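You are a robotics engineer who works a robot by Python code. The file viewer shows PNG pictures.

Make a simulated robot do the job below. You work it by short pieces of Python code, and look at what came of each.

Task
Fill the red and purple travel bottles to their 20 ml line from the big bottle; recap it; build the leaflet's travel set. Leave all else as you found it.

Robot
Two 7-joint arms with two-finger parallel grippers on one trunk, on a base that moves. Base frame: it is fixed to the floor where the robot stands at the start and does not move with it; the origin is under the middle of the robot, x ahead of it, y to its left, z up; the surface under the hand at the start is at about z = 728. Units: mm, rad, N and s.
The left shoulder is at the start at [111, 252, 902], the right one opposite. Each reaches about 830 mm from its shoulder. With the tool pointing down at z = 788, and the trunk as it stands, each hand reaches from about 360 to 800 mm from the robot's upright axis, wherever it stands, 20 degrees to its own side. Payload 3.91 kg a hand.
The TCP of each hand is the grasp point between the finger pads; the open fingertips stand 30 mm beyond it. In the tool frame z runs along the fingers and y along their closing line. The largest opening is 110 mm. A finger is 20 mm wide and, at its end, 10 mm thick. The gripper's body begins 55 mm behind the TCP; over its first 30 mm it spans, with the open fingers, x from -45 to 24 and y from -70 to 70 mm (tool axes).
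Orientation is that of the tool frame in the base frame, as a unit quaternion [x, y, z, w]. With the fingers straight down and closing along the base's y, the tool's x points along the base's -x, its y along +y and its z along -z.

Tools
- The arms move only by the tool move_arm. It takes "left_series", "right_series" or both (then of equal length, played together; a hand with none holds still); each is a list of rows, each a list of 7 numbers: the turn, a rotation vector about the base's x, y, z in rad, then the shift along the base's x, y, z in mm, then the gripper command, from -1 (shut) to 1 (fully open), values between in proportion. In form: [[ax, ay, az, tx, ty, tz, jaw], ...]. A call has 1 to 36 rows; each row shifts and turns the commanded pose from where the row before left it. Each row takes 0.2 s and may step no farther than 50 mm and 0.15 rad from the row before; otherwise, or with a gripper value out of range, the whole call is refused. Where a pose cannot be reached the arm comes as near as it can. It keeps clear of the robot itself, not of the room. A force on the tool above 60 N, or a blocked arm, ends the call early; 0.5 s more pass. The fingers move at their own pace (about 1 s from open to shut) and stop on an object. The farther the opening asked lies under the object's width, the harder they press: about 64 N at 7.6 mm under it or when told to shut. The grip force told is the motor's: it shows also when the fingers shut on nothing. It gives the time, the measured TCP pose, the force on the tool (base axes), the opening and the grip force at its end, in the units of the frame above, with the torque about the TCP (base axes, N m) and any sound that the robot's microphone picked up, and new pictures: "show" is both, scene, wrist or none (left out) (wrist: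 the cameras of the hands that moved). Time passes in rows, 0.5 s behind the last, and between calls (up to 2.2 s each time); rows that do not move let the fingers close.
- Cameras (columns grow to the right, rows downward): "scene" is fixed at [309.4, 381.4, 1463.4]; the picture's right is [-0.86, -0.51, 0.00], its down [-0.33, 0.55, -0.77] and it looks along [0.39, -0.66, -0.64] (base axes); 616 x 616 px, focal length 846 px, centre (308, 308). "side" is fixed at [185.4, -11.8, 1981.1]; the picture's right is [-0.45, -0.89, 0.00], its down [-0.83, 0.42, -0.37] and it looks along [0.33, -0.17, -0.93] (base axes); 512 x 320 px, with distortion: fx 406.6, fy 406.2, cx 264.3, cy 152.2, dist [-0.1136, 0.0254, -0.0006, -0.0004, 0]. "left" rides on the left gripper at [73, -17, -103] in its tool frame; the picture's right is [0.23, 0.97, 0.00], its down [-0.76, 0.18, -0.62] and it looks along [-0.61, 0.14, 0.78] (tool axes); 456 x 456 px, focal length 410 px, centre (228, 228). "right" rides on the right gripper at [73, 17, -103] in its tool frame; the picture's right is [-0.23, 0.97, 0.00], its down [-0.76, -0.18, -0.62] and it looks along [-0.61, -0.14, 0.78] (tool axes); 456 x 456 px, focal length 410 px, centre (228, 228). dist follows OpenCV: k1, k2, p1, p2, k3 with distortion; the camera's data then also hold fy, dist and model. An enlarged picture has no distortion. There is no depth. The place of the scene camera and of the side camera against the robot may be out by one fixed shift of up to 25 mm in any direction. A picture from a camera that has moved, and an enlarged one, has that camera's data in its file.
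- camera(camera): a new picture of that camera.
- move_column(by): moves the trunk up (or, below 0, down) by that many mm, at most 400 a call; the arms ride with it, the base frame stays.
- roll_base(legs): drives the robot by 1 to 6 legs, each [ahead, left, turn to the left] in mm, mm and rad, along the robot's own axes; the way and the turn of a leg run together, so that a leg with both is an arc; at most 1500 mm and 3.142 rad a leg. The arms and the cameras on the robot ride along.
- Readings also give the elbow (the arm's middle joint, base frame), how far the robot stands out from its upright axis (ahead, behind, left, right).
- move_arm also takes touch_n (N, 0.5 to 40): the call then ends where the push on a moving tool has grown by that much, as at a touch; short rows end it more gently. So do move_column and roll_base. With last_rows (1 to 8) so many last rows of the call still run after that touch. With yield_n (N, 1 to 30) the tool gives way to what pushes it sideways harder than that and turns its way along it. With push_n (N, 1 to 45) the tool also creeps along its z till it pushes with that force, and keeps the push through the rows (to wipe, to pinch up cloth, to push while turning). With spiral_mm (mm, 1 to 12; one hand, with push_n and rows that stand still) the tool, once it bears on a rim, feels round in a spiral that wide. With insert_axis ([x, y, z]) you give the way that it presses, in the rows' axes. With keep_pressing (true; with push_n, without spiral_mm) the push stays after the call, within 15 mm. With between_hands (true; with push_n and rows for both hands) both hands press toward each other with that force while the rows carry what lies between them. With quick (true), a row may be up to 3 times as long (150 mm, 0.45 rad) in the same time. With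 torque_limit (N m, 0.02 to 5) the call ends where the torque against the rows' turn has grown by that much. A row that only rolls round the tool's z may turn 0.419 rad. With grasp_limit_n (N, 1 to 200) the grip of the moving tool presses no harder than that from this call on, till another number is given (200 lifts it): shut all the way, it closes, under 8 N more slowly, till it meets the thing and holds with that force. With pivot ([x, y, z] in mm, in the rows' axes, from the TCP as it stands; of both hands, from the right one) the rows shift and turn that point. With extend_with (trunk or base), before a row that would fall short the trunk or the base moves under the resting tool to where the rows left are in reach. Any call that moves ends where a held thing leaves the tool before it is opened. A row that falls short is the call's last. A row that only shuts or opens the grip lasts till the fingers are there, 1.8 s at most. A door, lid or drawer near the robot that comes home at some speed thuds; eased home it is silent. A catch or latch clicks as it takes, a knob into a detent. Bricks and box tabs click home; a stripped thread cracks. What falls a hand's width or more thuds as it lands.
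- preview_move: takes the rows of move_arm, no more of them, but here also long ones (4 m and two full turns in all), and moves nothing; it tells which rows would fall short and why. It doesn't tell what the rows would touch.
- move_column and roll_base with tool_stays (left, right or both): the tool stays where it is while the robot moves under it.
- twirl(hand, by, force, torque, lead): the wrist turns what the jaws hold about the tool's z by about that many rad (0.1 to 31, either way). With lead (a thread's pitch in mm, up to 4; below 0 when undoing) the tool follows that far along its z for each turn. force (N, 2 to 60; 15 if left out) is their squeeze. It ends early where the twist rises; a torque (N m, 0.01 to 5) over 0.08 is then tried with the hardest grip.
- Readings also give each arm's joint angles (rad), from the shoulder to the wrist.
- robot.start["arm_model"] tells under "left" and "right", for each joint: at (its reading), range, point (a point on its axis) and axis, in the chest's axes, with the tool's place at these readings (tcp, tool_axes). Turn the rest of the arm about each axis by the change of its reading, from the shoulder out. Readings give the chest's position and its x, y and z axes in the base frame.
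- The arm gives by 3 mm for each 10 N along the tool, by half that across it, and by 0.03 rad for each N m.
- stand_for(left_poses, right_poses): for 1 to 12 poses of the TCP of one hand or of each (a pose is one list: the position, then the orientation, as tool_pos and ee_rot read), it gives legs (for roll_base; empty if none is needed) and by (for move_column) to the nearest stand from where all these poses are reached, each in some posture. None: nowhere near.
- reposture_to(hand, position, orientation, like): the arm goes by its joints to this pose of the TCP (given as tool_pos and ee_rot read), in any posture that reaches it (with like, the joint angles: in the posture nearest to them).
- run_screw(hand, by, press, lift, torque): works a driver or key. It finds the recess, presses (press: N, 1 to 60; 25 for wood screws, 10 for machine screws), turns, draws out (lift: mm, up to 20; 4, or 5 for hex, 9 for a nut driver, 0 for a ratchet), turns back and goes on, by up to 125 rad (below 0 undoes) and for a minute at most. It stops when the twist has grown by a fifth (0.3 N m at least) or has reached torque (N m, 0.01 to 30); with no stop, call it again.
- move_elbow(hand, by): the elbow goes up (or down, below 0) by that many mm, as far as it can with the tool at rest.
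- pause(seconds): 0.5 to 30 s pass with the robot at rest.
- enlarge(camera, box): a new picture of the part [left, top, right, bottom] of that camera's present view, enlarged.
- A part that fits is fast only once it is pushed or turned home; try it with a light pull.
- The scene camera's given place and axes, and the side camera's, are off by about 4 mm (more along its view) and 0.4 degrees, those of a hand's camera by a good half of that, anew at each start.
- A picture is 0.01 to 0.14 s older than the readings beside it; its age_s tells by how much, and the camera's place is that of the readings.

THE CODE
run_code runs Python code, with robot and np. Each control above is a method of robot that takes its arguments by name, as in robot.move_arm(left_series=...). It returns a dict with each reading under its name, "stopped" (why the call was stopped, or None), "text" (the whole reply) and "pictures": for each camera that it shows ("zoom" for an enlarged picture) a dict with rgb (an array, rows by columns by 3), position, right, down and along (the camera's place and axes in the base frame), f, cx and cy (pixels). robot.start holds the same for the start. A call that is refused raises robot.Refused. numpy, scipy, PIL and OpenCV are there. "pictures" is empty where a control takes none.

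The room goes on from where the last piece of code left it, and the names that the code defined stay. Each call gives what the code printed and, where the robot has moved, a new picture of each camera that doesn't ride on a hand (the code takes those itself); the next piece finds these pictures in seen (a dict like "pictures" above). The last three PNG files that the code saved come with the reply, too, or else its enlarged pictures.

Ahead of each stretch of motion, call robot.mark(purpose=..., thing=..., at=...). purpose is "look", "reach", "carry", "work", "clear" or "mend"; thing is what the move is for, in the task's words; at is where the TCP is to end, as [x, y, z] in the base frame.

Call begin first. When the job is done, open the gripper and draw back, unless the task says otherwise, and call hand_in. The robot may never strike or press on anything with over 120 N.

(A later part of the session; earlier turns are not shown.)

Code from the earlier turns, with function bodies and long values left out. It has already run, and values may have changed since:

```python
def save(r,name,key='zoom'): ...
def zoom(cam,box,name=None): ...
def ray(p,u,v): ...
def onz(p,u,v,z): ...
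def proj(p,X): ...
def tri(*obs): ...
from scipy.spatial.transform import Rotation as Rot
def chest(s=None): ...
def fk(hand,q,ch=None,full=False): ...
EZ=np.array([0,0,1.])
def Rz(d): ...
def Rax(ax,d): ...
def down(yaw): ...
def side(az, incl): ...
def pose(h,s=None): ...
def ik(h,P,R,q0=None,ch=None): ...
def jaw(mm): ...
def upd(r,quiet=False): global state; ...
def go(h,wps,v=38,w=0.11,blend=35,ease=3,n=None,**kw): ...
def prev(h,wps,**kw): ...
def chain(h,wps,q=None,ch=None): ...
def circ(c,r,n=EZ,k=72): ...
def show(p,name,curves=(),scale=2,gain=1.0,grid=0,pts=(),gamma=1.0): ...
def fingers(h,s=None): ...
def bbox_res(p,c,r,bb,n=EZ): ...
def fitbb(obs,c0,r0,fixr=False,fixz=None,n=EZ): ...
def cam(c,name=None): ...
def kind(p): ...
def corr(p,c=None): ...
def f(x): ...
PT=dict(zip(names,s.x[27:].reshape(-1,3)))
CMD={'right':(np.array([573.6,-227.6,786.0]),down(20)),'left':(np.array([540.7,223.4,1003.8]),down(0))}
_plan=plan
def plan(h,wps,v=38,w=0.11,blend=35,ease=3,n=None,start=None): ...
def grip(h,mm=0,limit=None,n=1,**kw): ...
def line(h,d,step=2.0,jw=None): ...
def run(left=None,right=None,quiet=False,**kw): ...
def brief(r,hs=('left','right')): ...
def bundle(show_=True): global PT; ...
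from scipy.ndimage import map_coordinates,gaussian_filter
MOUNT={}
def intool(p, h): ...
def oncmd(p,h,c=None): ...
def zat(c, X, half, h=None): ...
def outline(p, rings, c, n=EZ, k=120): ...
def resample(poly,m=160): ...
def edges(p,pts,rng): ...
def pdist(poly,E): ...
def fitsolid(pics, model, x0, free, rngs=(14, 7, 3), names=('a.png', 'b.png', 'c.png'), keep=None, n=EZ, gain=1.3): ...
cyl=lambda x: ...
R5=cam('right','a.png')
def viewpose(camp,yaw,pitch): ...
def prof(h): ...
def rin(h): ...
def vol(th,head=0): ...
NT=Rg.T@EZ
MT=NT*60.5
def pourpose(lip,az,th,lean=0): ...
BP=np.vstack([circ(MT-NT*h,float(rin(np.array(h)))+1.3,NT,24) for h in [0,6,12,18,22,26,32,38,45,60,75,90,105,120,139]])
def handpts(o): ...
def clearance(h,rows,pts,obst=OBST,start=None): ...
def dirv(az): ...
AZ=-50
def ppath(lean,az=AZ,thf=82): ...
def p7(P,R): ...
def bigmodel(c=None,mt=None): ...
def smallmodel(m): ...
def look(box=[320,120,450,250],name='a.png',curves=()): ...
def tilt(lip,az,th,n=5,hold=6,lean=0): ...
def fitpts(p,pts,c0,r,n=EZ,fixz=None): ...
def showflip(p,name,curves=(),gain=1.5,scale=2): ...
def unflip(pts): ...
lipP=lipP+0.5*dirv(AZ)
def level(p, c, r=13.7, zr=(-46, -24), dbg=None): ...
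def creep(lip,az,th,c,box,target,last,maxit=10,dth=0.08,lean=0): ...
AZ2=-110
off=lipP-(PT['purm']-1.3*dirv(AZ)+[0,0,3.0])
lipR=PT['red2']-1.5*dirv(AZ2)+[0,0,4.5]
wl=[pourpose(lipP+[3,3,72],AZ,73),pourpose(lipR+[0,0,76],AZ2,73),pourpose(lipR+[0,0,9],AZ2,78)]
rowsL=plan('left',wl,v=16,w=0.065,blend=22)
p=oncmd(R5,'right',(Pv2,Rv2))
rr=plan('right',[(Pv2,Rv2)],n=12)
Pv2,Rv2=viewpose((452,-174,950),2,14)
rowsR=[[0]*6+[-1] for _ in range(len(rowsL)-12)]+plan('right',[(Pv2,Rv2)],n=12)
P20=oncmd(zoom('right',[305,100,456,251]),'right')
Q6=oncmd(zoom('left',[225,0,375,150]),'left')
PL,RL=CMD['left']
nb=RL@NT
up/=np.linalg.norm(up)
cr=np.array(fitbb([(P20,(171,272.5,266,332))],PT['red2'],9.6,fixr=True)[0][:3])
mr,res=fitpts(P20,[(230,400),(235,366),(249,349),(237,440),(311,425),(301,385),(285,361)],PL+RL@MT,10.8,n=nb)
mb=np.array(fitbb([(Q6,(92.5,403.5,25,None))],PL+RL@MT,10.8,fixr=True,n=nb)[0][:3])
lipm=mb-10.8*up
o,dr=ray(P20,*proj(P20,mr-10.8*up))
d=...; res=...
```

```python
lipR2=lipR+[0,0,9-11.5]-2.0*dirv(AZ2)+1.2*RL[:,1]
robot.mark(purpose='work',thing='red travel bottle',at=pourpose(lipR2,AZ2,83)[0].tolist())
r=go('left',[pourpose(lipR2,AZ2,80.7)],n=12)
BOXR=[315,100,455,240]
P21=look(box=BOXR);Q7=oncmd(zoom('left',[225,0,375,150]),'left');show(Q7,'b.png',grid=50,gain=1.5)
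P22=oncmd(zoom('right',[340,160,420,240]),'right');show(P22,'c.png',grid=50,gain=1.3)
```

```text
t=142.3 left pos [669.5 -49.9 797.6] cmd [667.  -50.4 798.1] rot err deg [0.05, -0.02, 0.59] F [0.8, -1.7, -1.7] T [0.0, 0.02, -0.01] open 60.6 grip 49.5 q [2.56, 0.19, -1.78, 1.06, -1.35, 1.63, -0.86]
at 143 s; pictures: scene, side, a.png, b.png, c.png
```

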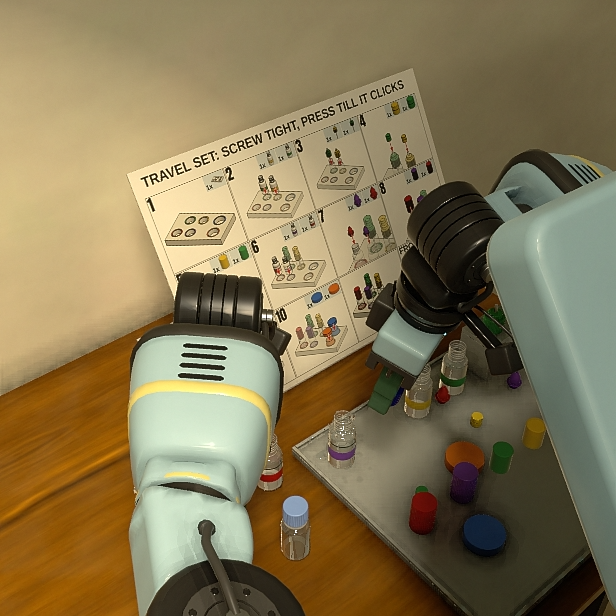

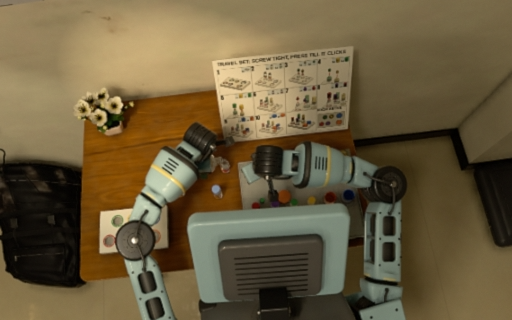

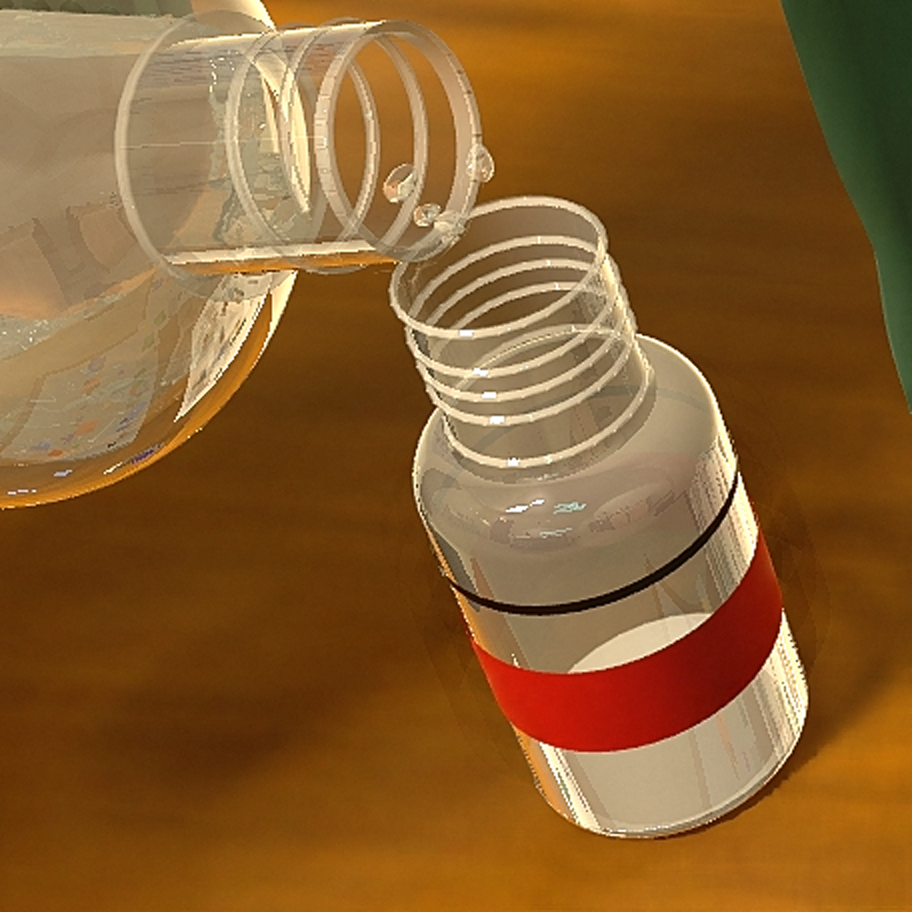

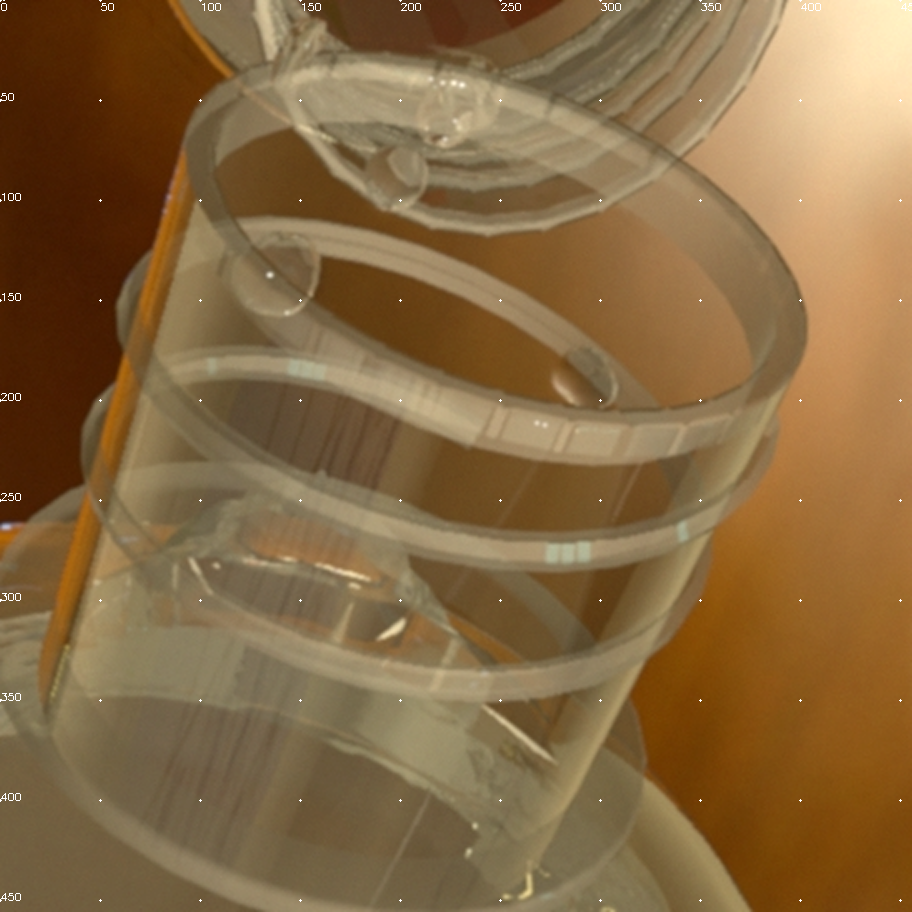

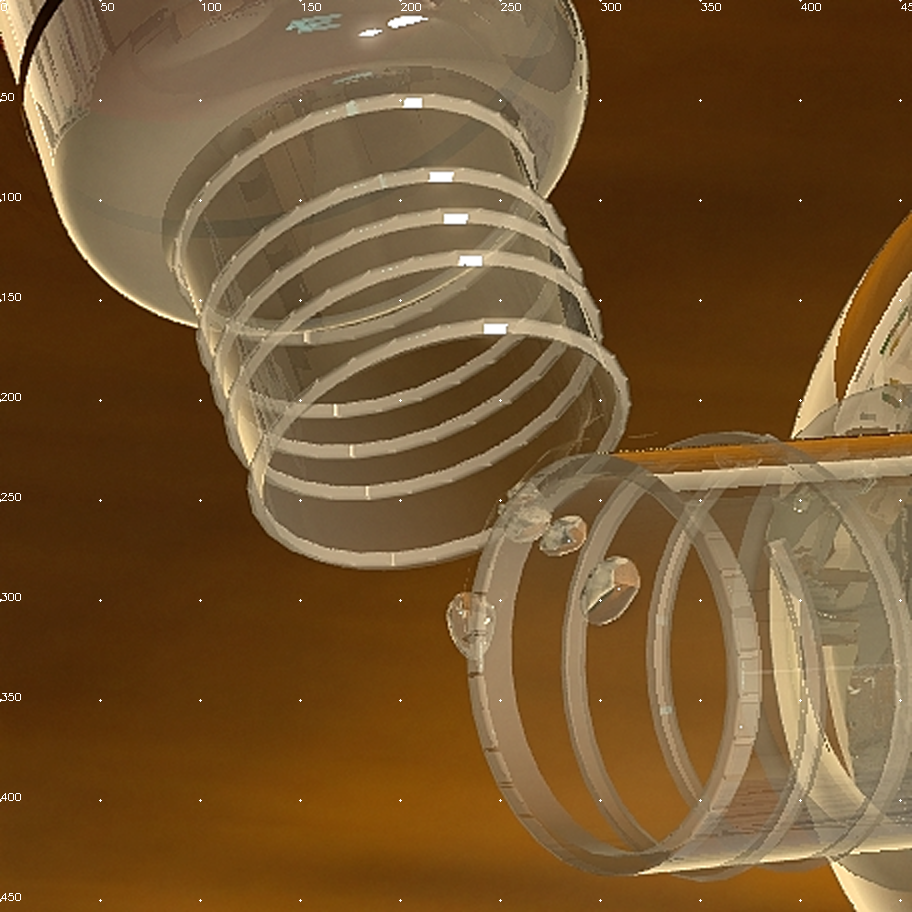

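```python
PL,RL=CMD['left'];nb=RL@NT;up=np.cross(nb,np.cross(EZ,nb));up/=np.linalg.norm(up)
cr=np.array(fitbb([(P22,(124,315,159.5,285))],PT['red2'],9.6,fixr=True)[0][:3]);print('red',cr)
ff=fitbb([(P22,(233.5,381,227,438))],PL+RL@MT,10.8,fixr=True,n=nb);mr=np.array(ff[0][:3]);d=mr-10.8*up-cr;print('right cam',d@dirv(AZ2),d@RL[:,1],d[2],ff[1])
mb=np.array(fitbb([(Q7,(92.5,403.5,25,None))],PL+RL@MT,10.8,fixr=True,n=nb)[0][:3]);lipm=mb-10.8*up
o,dr=ray(P22,*proj(P22,mr-10.8*up))
for dz in(1,2,3,4,5):
    c,res=fitpts(Q7,[(126,5),(133,40),(152,78),(190,106),(245,117),(290,111),(330,93),(366,57),(391,8)],PT['red2'],9.6,fixz=lipm[2]-dz);d=lipm-c
    t=(cr[2]+dz-o[2])/dr[2];e=o+t*dr-cr
    print(dz,'left: along',round(d@dirv(AZ2),1),'lat',round(d@RL[:,1],1),' right: along',round(e@dirv(AZ2),1),'lat',round(e@RL[:,1],1),np.abs(res).max())
print(level(P21,cr,zr=(-66,-24),dbg='a.png'))
```

```text
red [ 647.2 -112.5  794.4]
right cam -3.545838405796128 -0.41536647346605976 3.0419582628064745 [0.38, -0.35, -0.26, 0.26, -0.0]
1 left: along -3.6 lat -0.3  right: along -5.3 lat -2.6 0.22
2 left: along -3.2 lat -0.5  right: along -4.4 lat -1.5 0.25
3 left: along -2.9 lat -0.7  right: along -3.6 lat -0.5 0.28
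4 left: along -2.6 lat -1.0  right: along -2.7 lat 0.6 0.31
5 left: along -2.2 lat -1.2  right: along -1.9 lat 1.7 0.34
[-39.3, -63.0]
at 143 s; pictures: a.png
```

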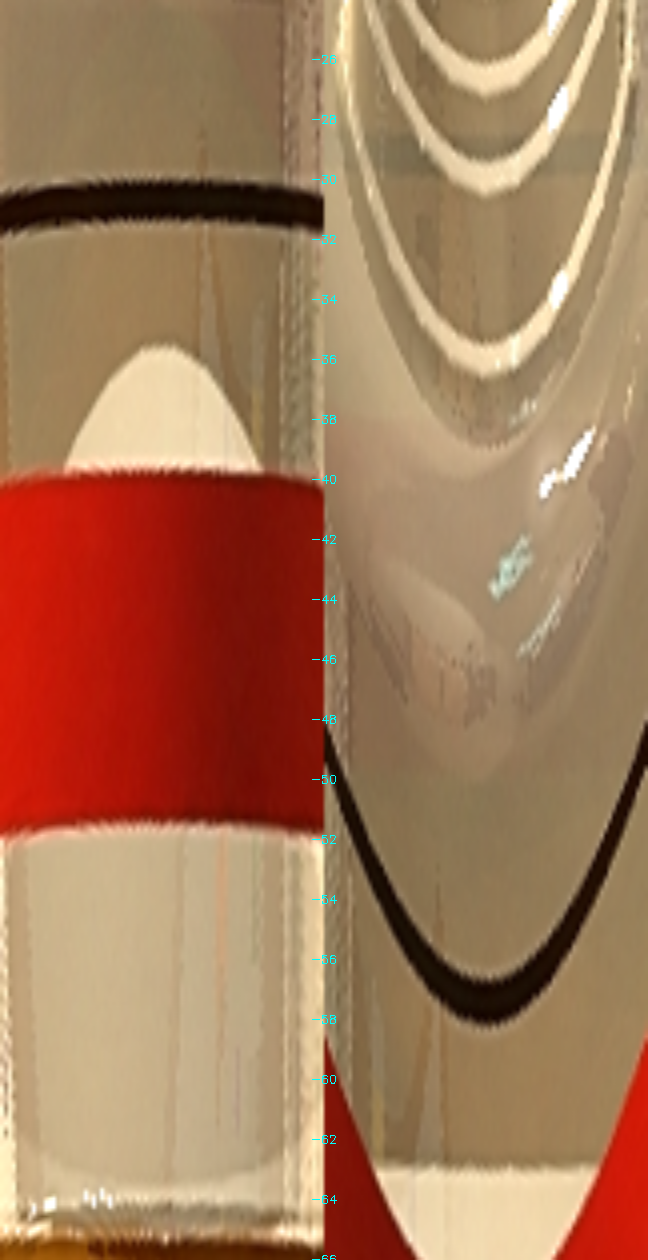

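```python
lipR2=lipR2+1.7*dirv(AZ2)+0.6*RL[:,1]
a=pourpose(lipR2,AZ2,81.3);b=pourpose(lipR2,AZ2,82.2);c3=pourpose(lipR2,AZ2,83.0)
r=run(left=plan('left',[a],n=5,ease=0)+_plan('left',[b],n=12,ease=0,start=a)+_plan('left',[c3],n=19,ease=0,start=b),quiet=True)
P23=look(box=BOXR);Q8=oncmd(zoom('left',[170,0,390,220]),'left');show(Q8,'b.png',gain=1.4);print(r['clock'],level(P23,cr,zr=(-64,-24)))
```

```text
150.2 [-39.3, -54.1]
at 152 s; pictures: scene, side, a.png, b.png
```

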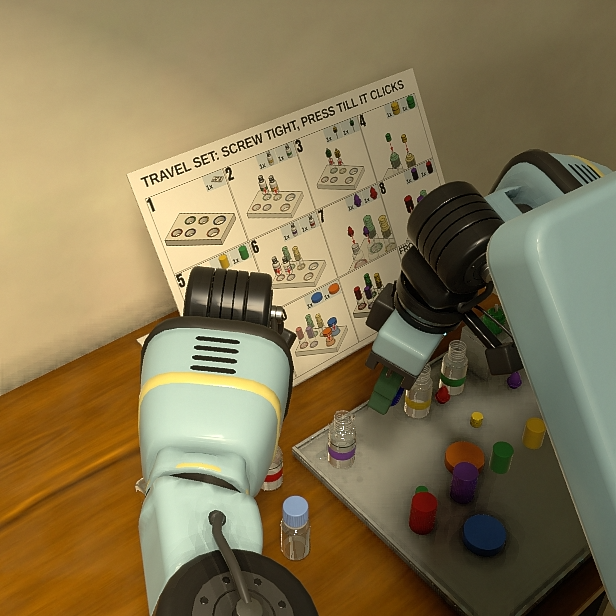

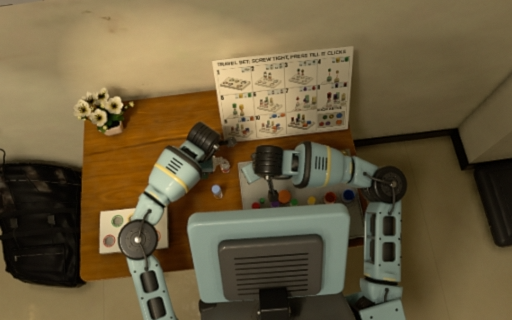

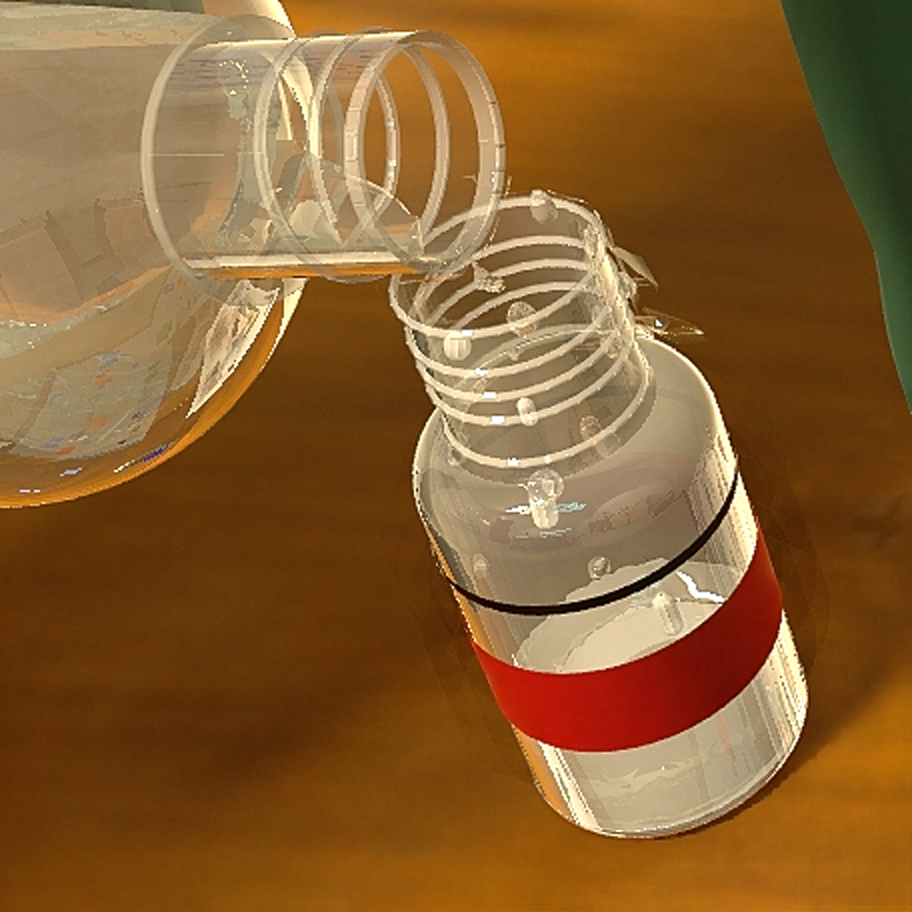

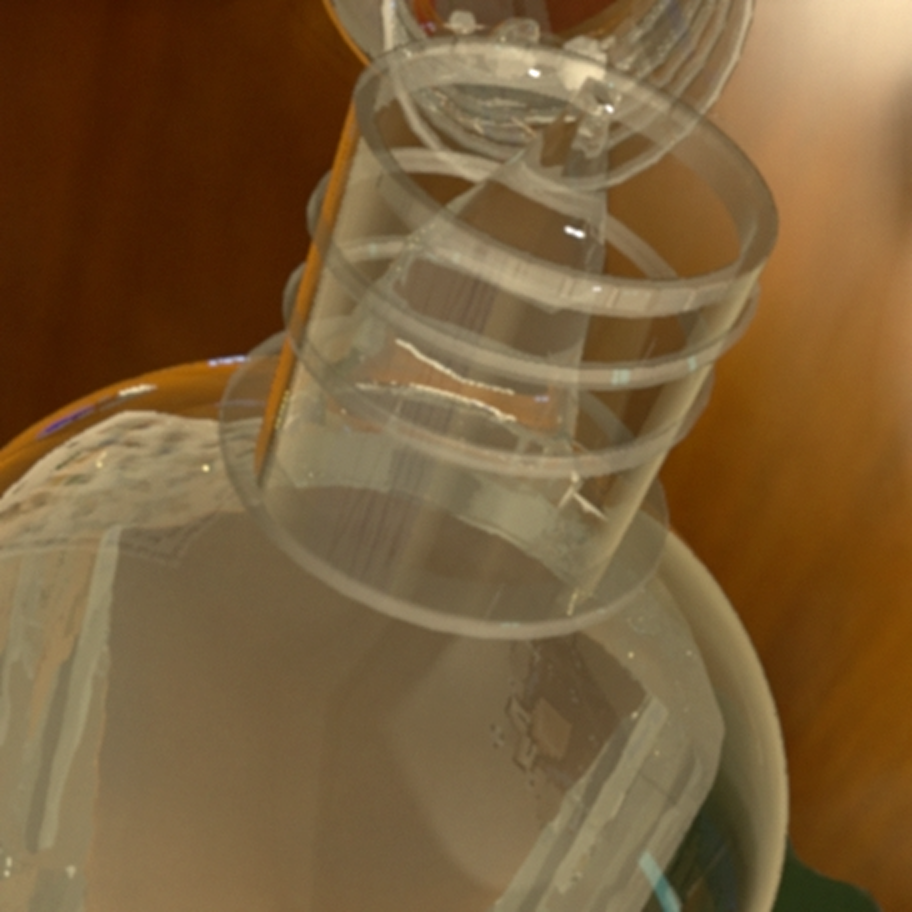

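```python
th=83.0;last=-54.0
while th<84.25:
    th+=0.16
    r=run(left=plan('left',[pourpose(lipR2-0.4*dirv(AZ2),AZ2,th)],n=7,ease=0),quiet=True)
    p=oncmd(zoom('right',BOXR),'right');lv=level(p,cr,zr=(last-1.5,min(-24,last+10)));last=lv[1];print(r['clock'],round(th,2),lv)
    if last>-36: break
P24=look(box=BOXR);print(level(P24,cr,zr=(-50,-24),dbg='b.png'))
```

```text
156.1 83.16 [-48.1, -49.3]
158.4 83.32 [-39.8, -47.4]
160.8 83.48 [-39.8, -45.3]
162.9 83.64 [-39.8, -43.4]
165.0 83.8 [-39.2, -42.7]
167.0 83.96 [-39.1, -40.7]
169.1 84.12 [-39.3, -41.8]
171.4 84.28 [-39.2, -37.0]
[-39.3, -38.1]
at 172 s; pictures: scene, side, a.png, b.png
```

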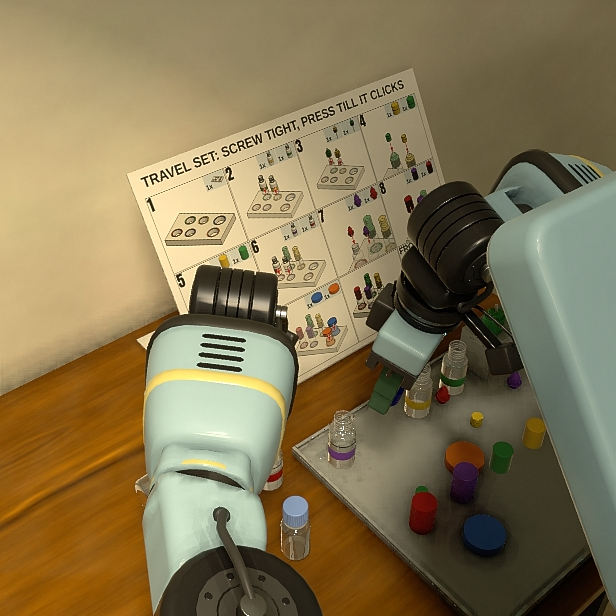

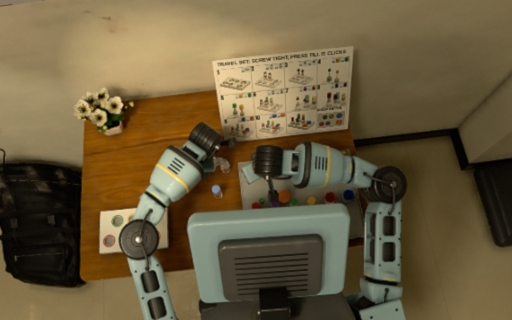

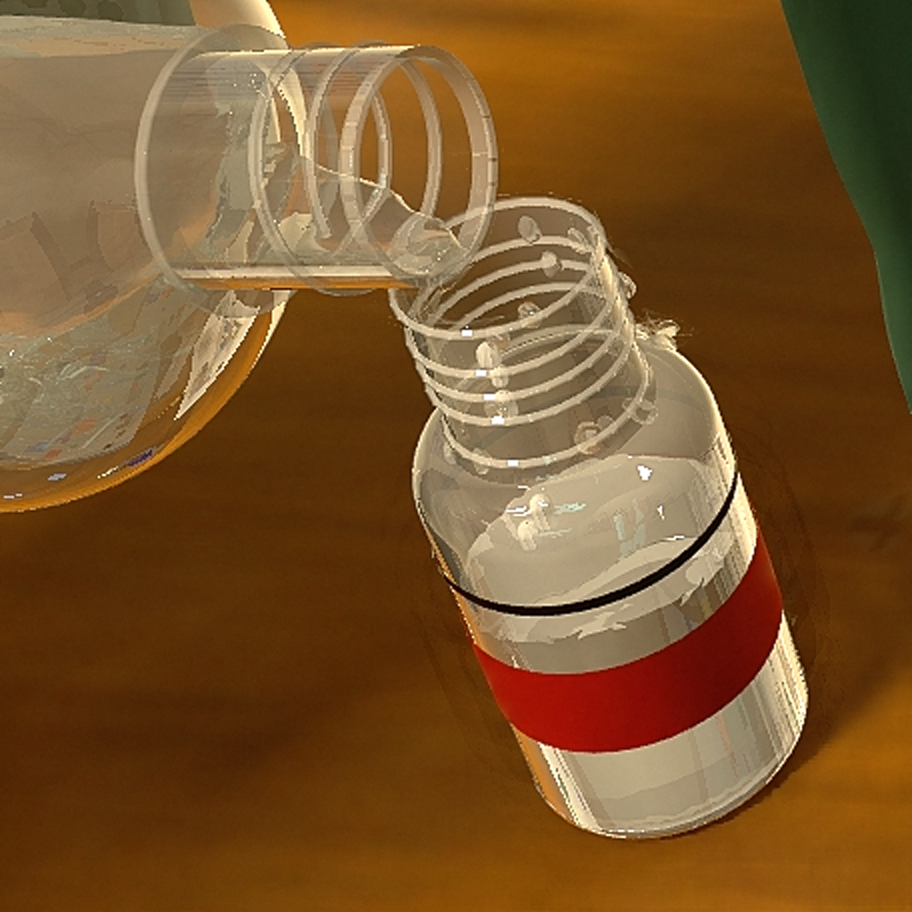

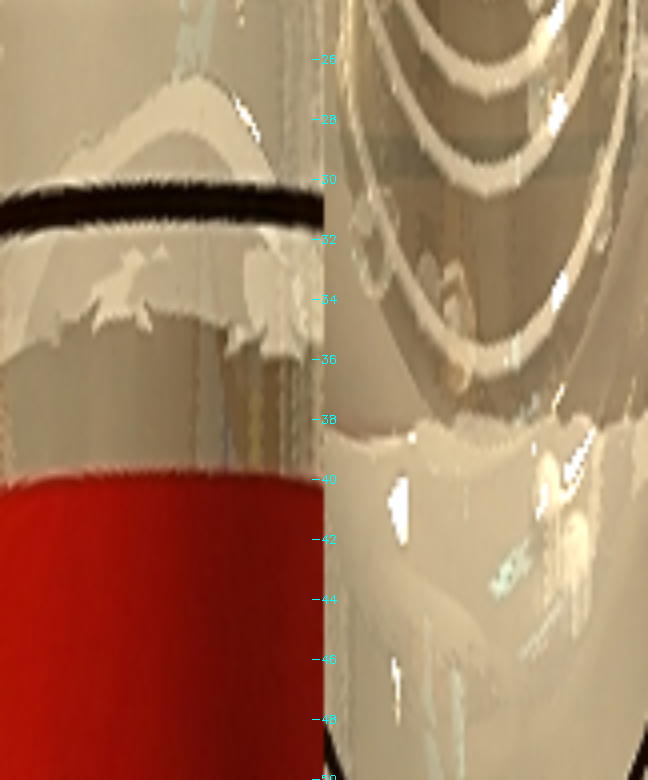

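```python
def level2(p,c,lo,hi=-26,r=13.3):
    a0=np.arctan2(*(p['position']-c)[1::-1]);zs=np.arange(lo,hi,.1);im=p['rgb'].astype(float).sum(2);out=[]
    for off in(0,np.pi):
        an=a0+off+np.radians(np.linspace(-50,50,81));X=np.stack(np.broadcast_arrays(c[0]+r*np.cos(an)[None],c[1]+r*np.sin(an)[None],c[2]+zs[:,None]),-1)
        uv=proj(p,X);S=map_coordinates(im,[uv[...,1]-.5,uv[...,0]-.5],order=1);lum=np.median(S,axis=1)
        g=np.gradient(gaussian_filter(lum,3))*(1 if off==0 else -1)
        if off==0: g[zs>-32.6]=0
        out.append((round(float(zs[g.argmax()]),1),round(float(g.max()),1)))
    return out
print(level2(P24,cr,-39))
for i in range(9):
    r=run(left=plan('left',[pourpose(lipR2-0.4*dirv(AZ2),AZ2,th)],n=3,ease=0),quiet=True)
    p=oncmd(zoom('right',BOXR),'right');(ne,gn),(fa,gf)=level2(p,cr,-39);est=(ne+fa)/2 if (gn>2 and ne<-32.9) else fa+0.5
    print(r['clock'],round(th,2),ne,gn,fa,gf,est)
    if est>-31.1: break
    th+=0.1
r=run(left=plan('left',[pourpose(lipR2+[0,0,1.5],AZ2,79.5)],n=5,ease=1)+[[0]*6+[-1]]*5,quiet=True) if est>-31.1 else None
P25=look(box=BOXR);print(level(P25,cr,zr=(-42,-24),dbg='b.png'),level2(P25,cr,-39))
```

```text
[(-35.3, 9.0), (-37.7, 11.5)]
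175.8 84.28 -32.7 13.0 -32.5 12.9 -32.0
177.5 84.38 -32.7 10.3 -31.3 14.0 -30.8
[-39.3, -32.5] [(-33.2, 9.5), (-32.4, 5.8)]
at 180 s; pictures: scene, side, a.png, b.png
```

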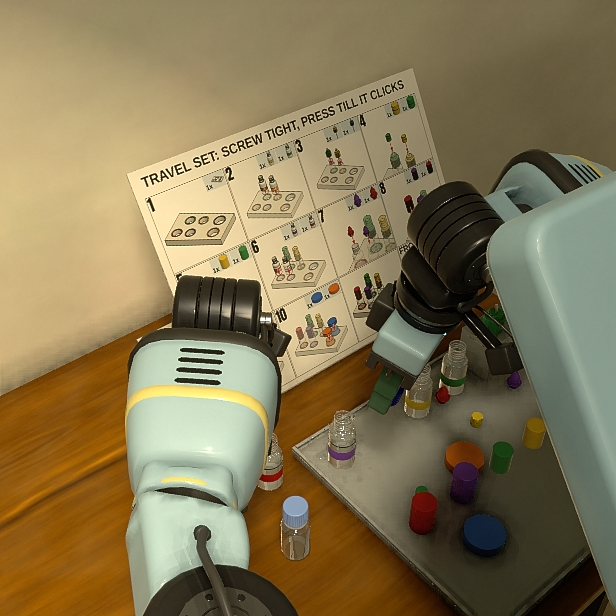

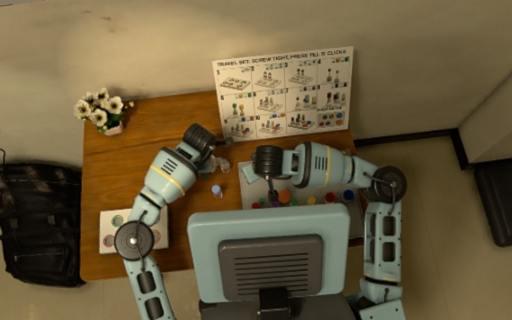

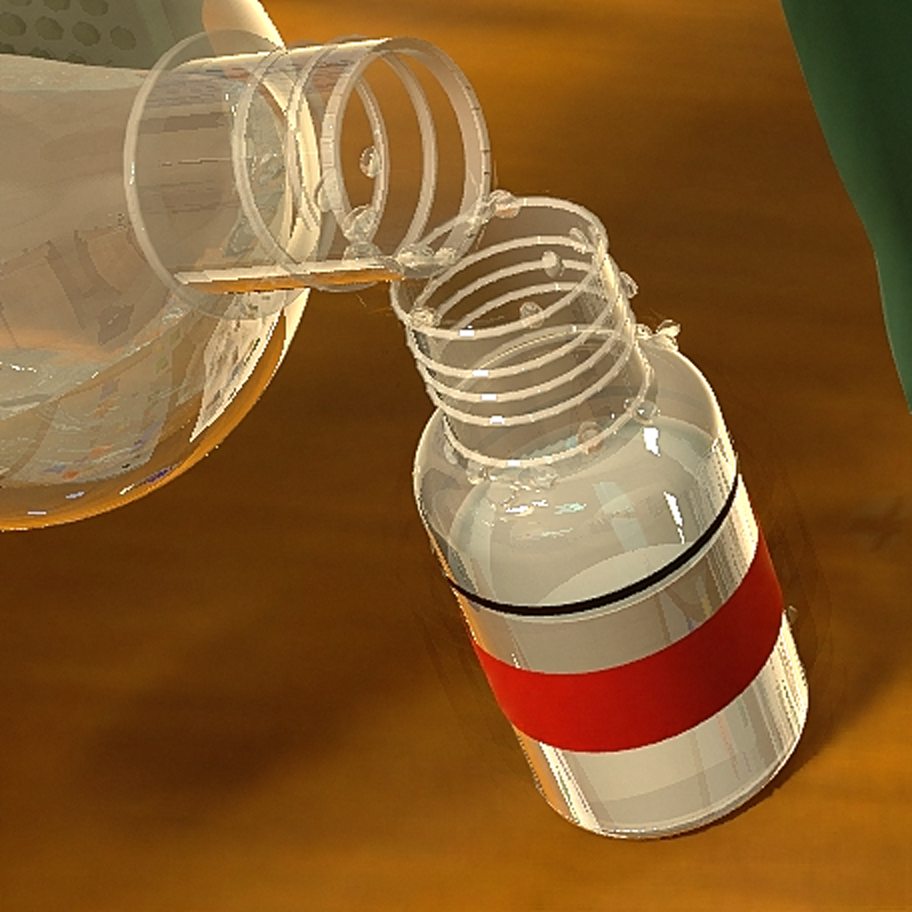

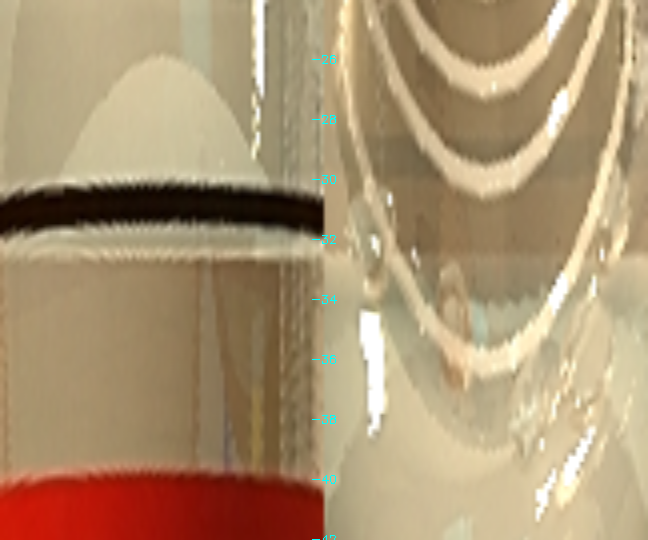

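```python
lp=lipR2-0.2*dirv(AZ2)+[0,0,0.3]
a=pourpose(lp,AZ2,82.9);b=pourpose(lp,AZ2,84.3)
r=run(left=plan('left',[a],n=9,ease=2)+_plan('left',[b],n=17,ease=1,start=a),quiet=True);th=84.3
for i in range(7):
    p=oncmd(zoom('right',BOXR),'right');(ne,gn),(fa,gf)=level2(p,cr,-35);print(r['clock'],round(th,2),ne,gn,fa,gf)
    if fa>-29.9: break
    if i>0 or fa<-32: th+=0.08
    r=run(left=plan('left',[pourpose(lp,AZ2,th)],n=3,ease=0),quiet=True)
r=run(left=plan('left',[pourpose(lipR2+[0,0,2],AZ2,79.5)],n=5,ease=1)+[[0]*6+[-1]]*5,quiet=True)
P26=look(box=BOXR);print(level(P26,cr,zr=(-38,-24),dbg='b.png'),level2(P26,cr,-36))
```

```text
185.7 84.3 -32.7 8.2 -31.8 6.0
187.0 84.3 -33.6 0.3 -31.4 6.7
187.7 84.38 -32.9 9.0 -33.4 6.0
189.0 84.46 -32.8 9.0 -33.3 6.4
189.8 84.54 -34.7 0.7 -29.2 9.7
[-29.8, -31.9] [(-32.7, 3.8), (-33.1, 6.3)]
at 193 s; pictures: scene, side, a.png, b.png
```

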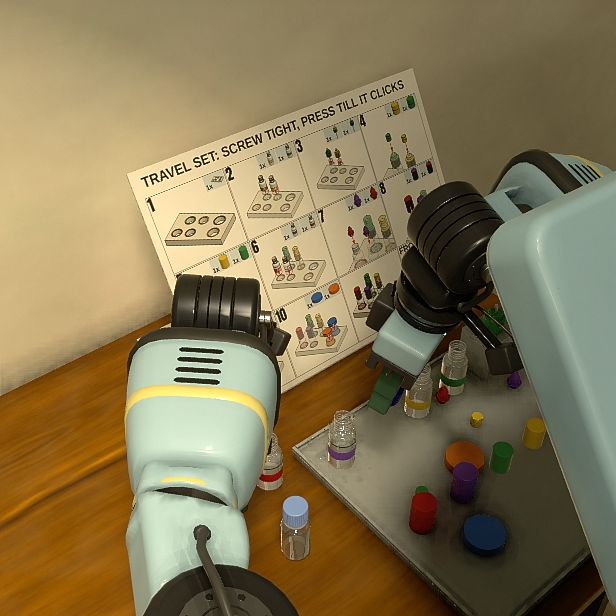

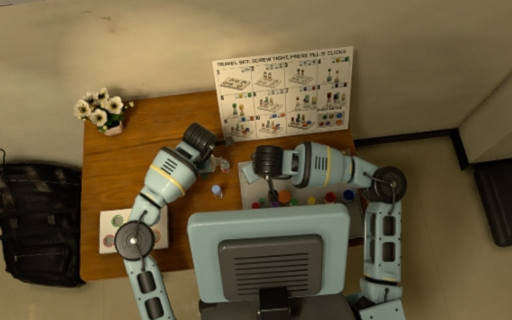

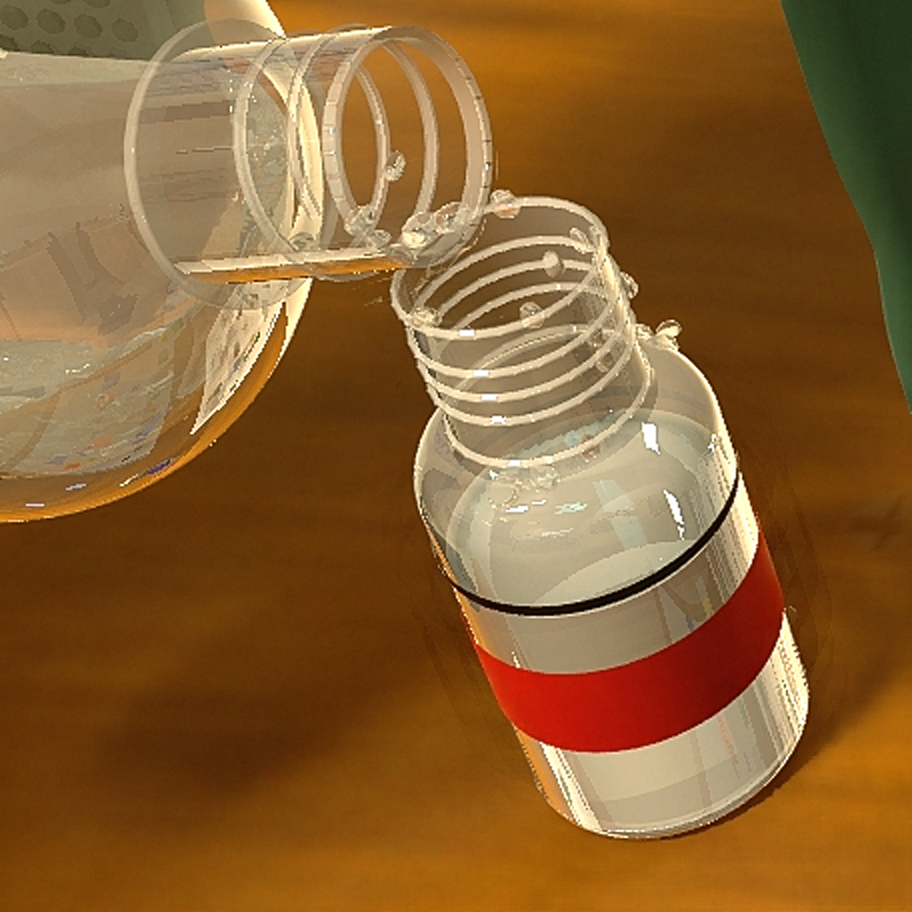

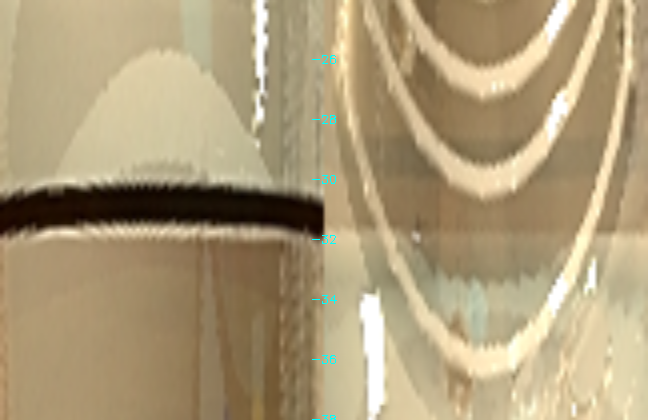

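```python
a=pourpose(lp,AZ2,83.2);b=pourpose(lp,AZ2,84.7)
r=run(left=plan('left',[a],n=9,ease=2)+_plan('left',[b],n=17,ease=1,start=a),quiet=True);th=84.7;hist=[]
for i in range(5):
    p=oncmd(zoom('right',BOXR),'right');(ne,gn),(fa,gf)=level2(p,cr,-33);print(r['clock'],round(th,2),ne,gn,fa,gf);hist.append(fa)
    if len(hist)>1 and np.mean(hist[-2:])>-29.6: break
    th+=0.03
    r=run(left=plan('left',[pourpose(lp,AZ2,th)],n=3,ease=0),quiet=True)
r=run(left=plan('left',[pourpose(lipR2+[0,0,2],AZ2,79.5)],n=5,ease=1)+[[0]*6+[-1]]*5,quiet=True)
P27=look(box=BOXR);print(level(P27,cr,zr=(-36,-24),dbg='b.png'),level2(P27,cr,-33))
```

```text
197.8 84.7 -32.6 0.0 -32.2 7.2
199.0 84.73 -32.7 0.3 -28.2 6.9
200.3 84.76 -32.6 0.0 -26.8 6.2
[-29.6, -29.2] [(-32.6, 0.0), (-28.9, 10.5)]
at 203 s; pictures: scene, side, a.png, b.png
```

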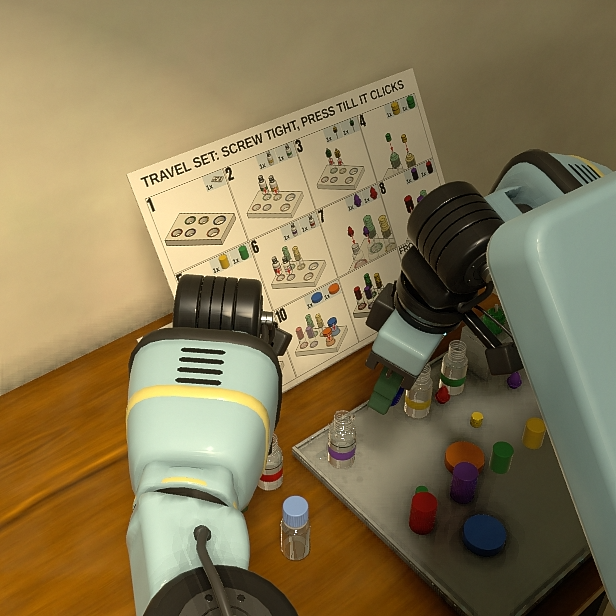

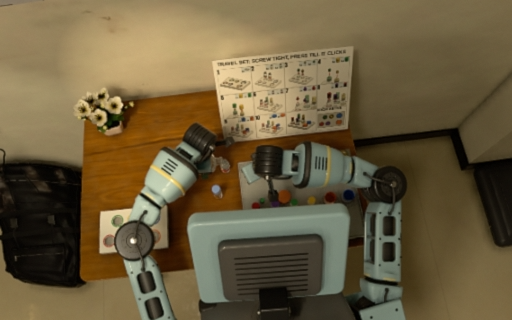

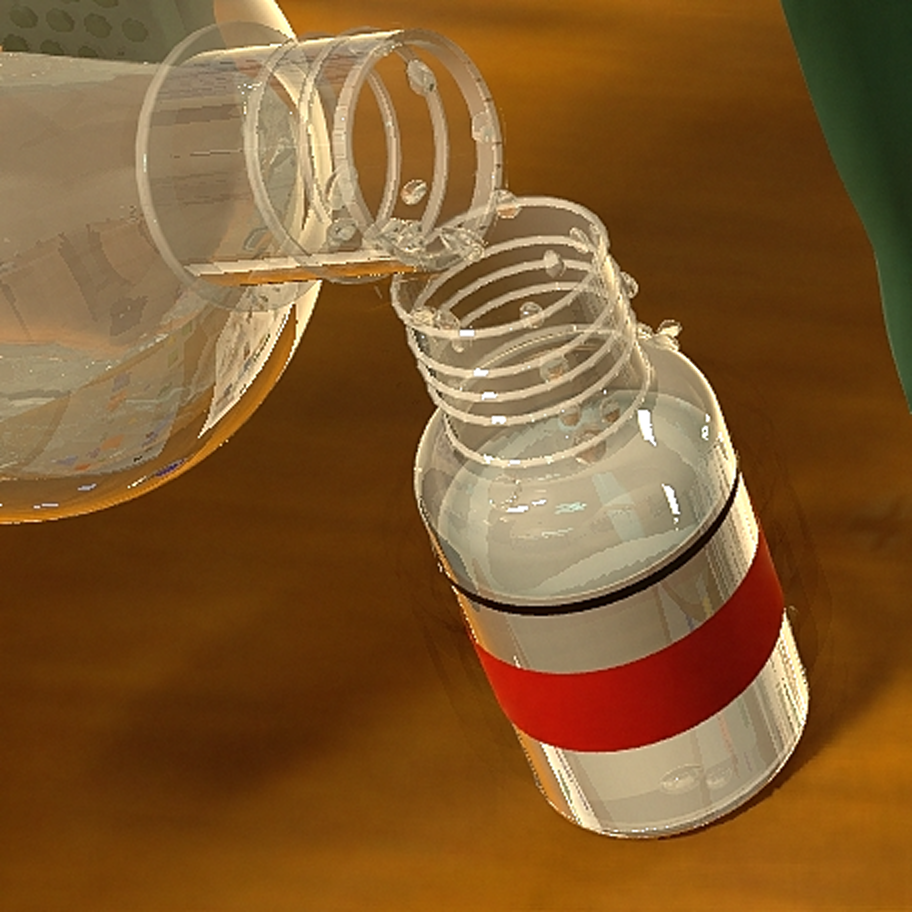

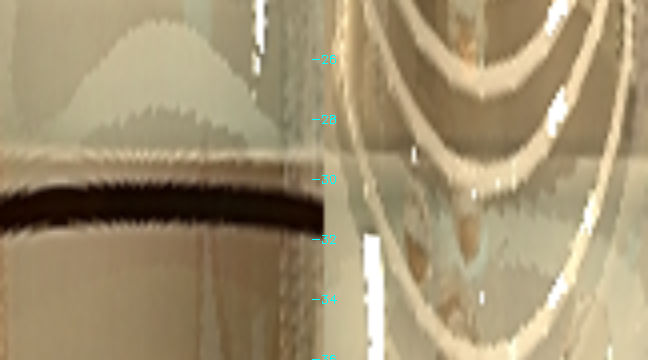

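```python
RC=np.array([558,-98,882.]);Rup=side(-100,15)
wl=[pourpose(lipR2+[3,8,60],AZ2,70),((655,-55,897),side(-104,45)),((625,-72,892),Rup),(RC,Rup)]
rowsL=plan('left',wl,v=16,w=0.07,blend=20);print(len(rowsL))
clearance('left',rowsL,np.vstack([BP,handpts(61)]))
rr=plan('right',[((535,-195,950),down(0)),((558,-98,992),down(0))],n=16)
rowsR=[[0]*6+[-1] for _ in range(5)]+rr;rowsR+=[[0]*6+[-1] for _ in range(len(rowsL)-len(rowsR))]
def handdist(rowsL,rowsR,ptsL,ptsR):
    PL,RL=CMD['left'];PR,RR=CMD['right'];out=[]
    for a,b in zip(rowsL,rowsR):
        PL=PL+a[3:6];RL=Rot.from_rotvec(a[:3]).as_matrix()@RL;PR=PR+b[3:6];RR=Rot.from_rotvec(b[:3]).as_matrix()@RR
        A=ptsL@RL.T+PL;B=ptsR@RR.T+PR;out.append(round(float(np.sqrt(((A[:,None]-B[None])**2).sum(2).min()))))
    return out
def bodypts(h):
    c=MOUNT[h][0]+[8,0,-12];return np.vstack([[c+22*np.array([i,j,k]) for i in(-1,1) for j in(-1,1) for k in(-1,1)]]+[circ((0,0,z),r,EZ,12) for z,r in((-110,35),(-140,45),(-165,62),(-190,65),(-220,55))])
print(handdist(rowsL,rowsR,np.vstack([BP,handpts(61),bodypts('left')]),np.vstack([handpts(26),bodypts('right'),circ((0,0,32),14,EZ,12)])))
print(robot.preview_move(left_series=rowsL[:36],right_series=rowsR[:36])['text'])
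q=chain('left',wl)
```

```text
29
{'b1': (6.8, 27), 'b2': (18.2, 1), 'rcap': (54.9, 28), 'pcap': (100.6, 28), 'gbut': (81.5, 28), 'redneck': (5.8, 0), 'redbody': (12.9, 0), 'purneck': (39.9, 27), 'purbody': (40.1, 28), 'yel': (136.7, 28)} zmin 755.8
[46, 49, 55, 58, 65, 73, 78, 82, 87, 89, 91, 92, 91, 89, 85, 79, 72, 65, 59, 55, 52, 49, 42, 30, 18, 14, 16, 17, 18]
every row is in reach
[669. -45. 847.] [2.58, 0.27, -1.66, 1.05, -1.26, 1.65, -0.91] 0.0 0.0 elbow [486.9 211.6 989. ]
[655 -55 897] [2.42, 0.53, -1.37, 1.23, -0.96, 1.34, -0.86] 0.0 0.0 elbow [488.4 294.  943.3]
[625 -72 892] [2.11, 0.68, -1.16, 1.52, -0.77, 0.91, -0.96] 0.0 0.0 elbow [473.8 343.4 859.6]
[558. -98. 882.] [2.11, 0.72, -1.23, 1.79, -0.87, 0.7, -0.79] 0.0 0.0 elbow [468.  357.3 860.6]
at 203 s; pictures: scene, side
```

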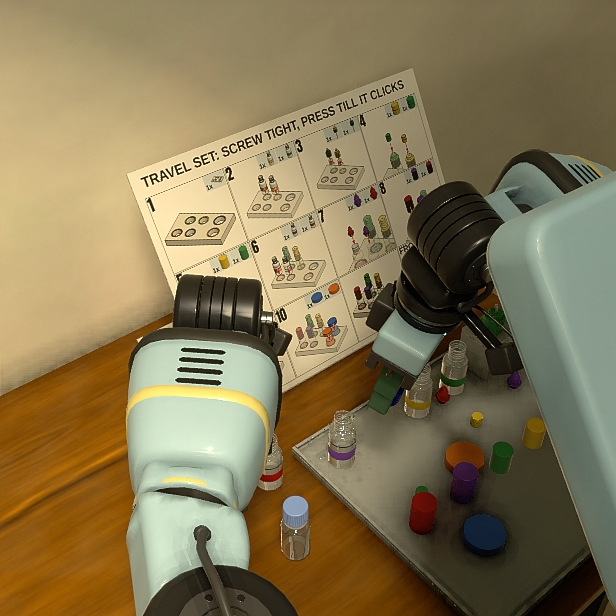

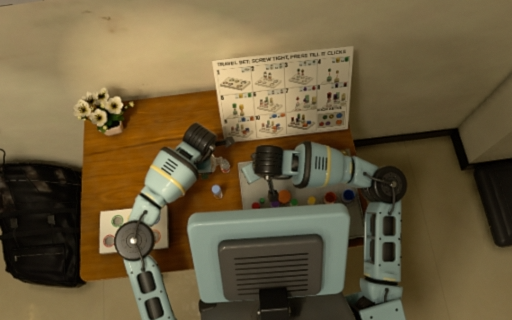

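```python
rr=plan('right',[((535,-195,950),down(-8)),((558,-98,992),down(-35))],n=16)
rowsR=[[0]*6+[-1] for _ in range(5)]+rr
robot.mark(purpose='carry',thing='big bottle and its cap',at=[558,-98,882])
r=run(left=rowsL,right=rowsR)
G6=zat('scene',(558,-98,945),60);show(G6,'a.png',grid=50)
G7=zat('right',(558,-98,940),60);show(G7,'b.png',grid=50,gain=1.3)
S4=zoom('scene',[225,385,385,545],'c.png')
```

```text
t=209.4 left pos [560.9 -98.4 879.5] cmd [558. -98. 882.] rot err deg [0.42, 0.26, 0.26] F [0.0, 0.2, -1.5] T [0.02, 0.03, 0.02] open 60.6 grip 49.5 q [2.11, 0.72, -1.24, 1.78, -0.87, 0.71, -0.79]
t=209.4 right pos [557.7 -97.  990.7] cmd [558. -98. 992.] rot err deg [-0.21, -0.29, -0.17] F [-0.4, 0.1, -0.5] T [0.01, -0.01, -0.02] open 26.2 grip 26.5 q [2.78, -0.05, -1.42, 0.9, -1.24, 1.95, -1.69]
at 209 s; pictures: scene, side, a.png, b.png, c.png
```

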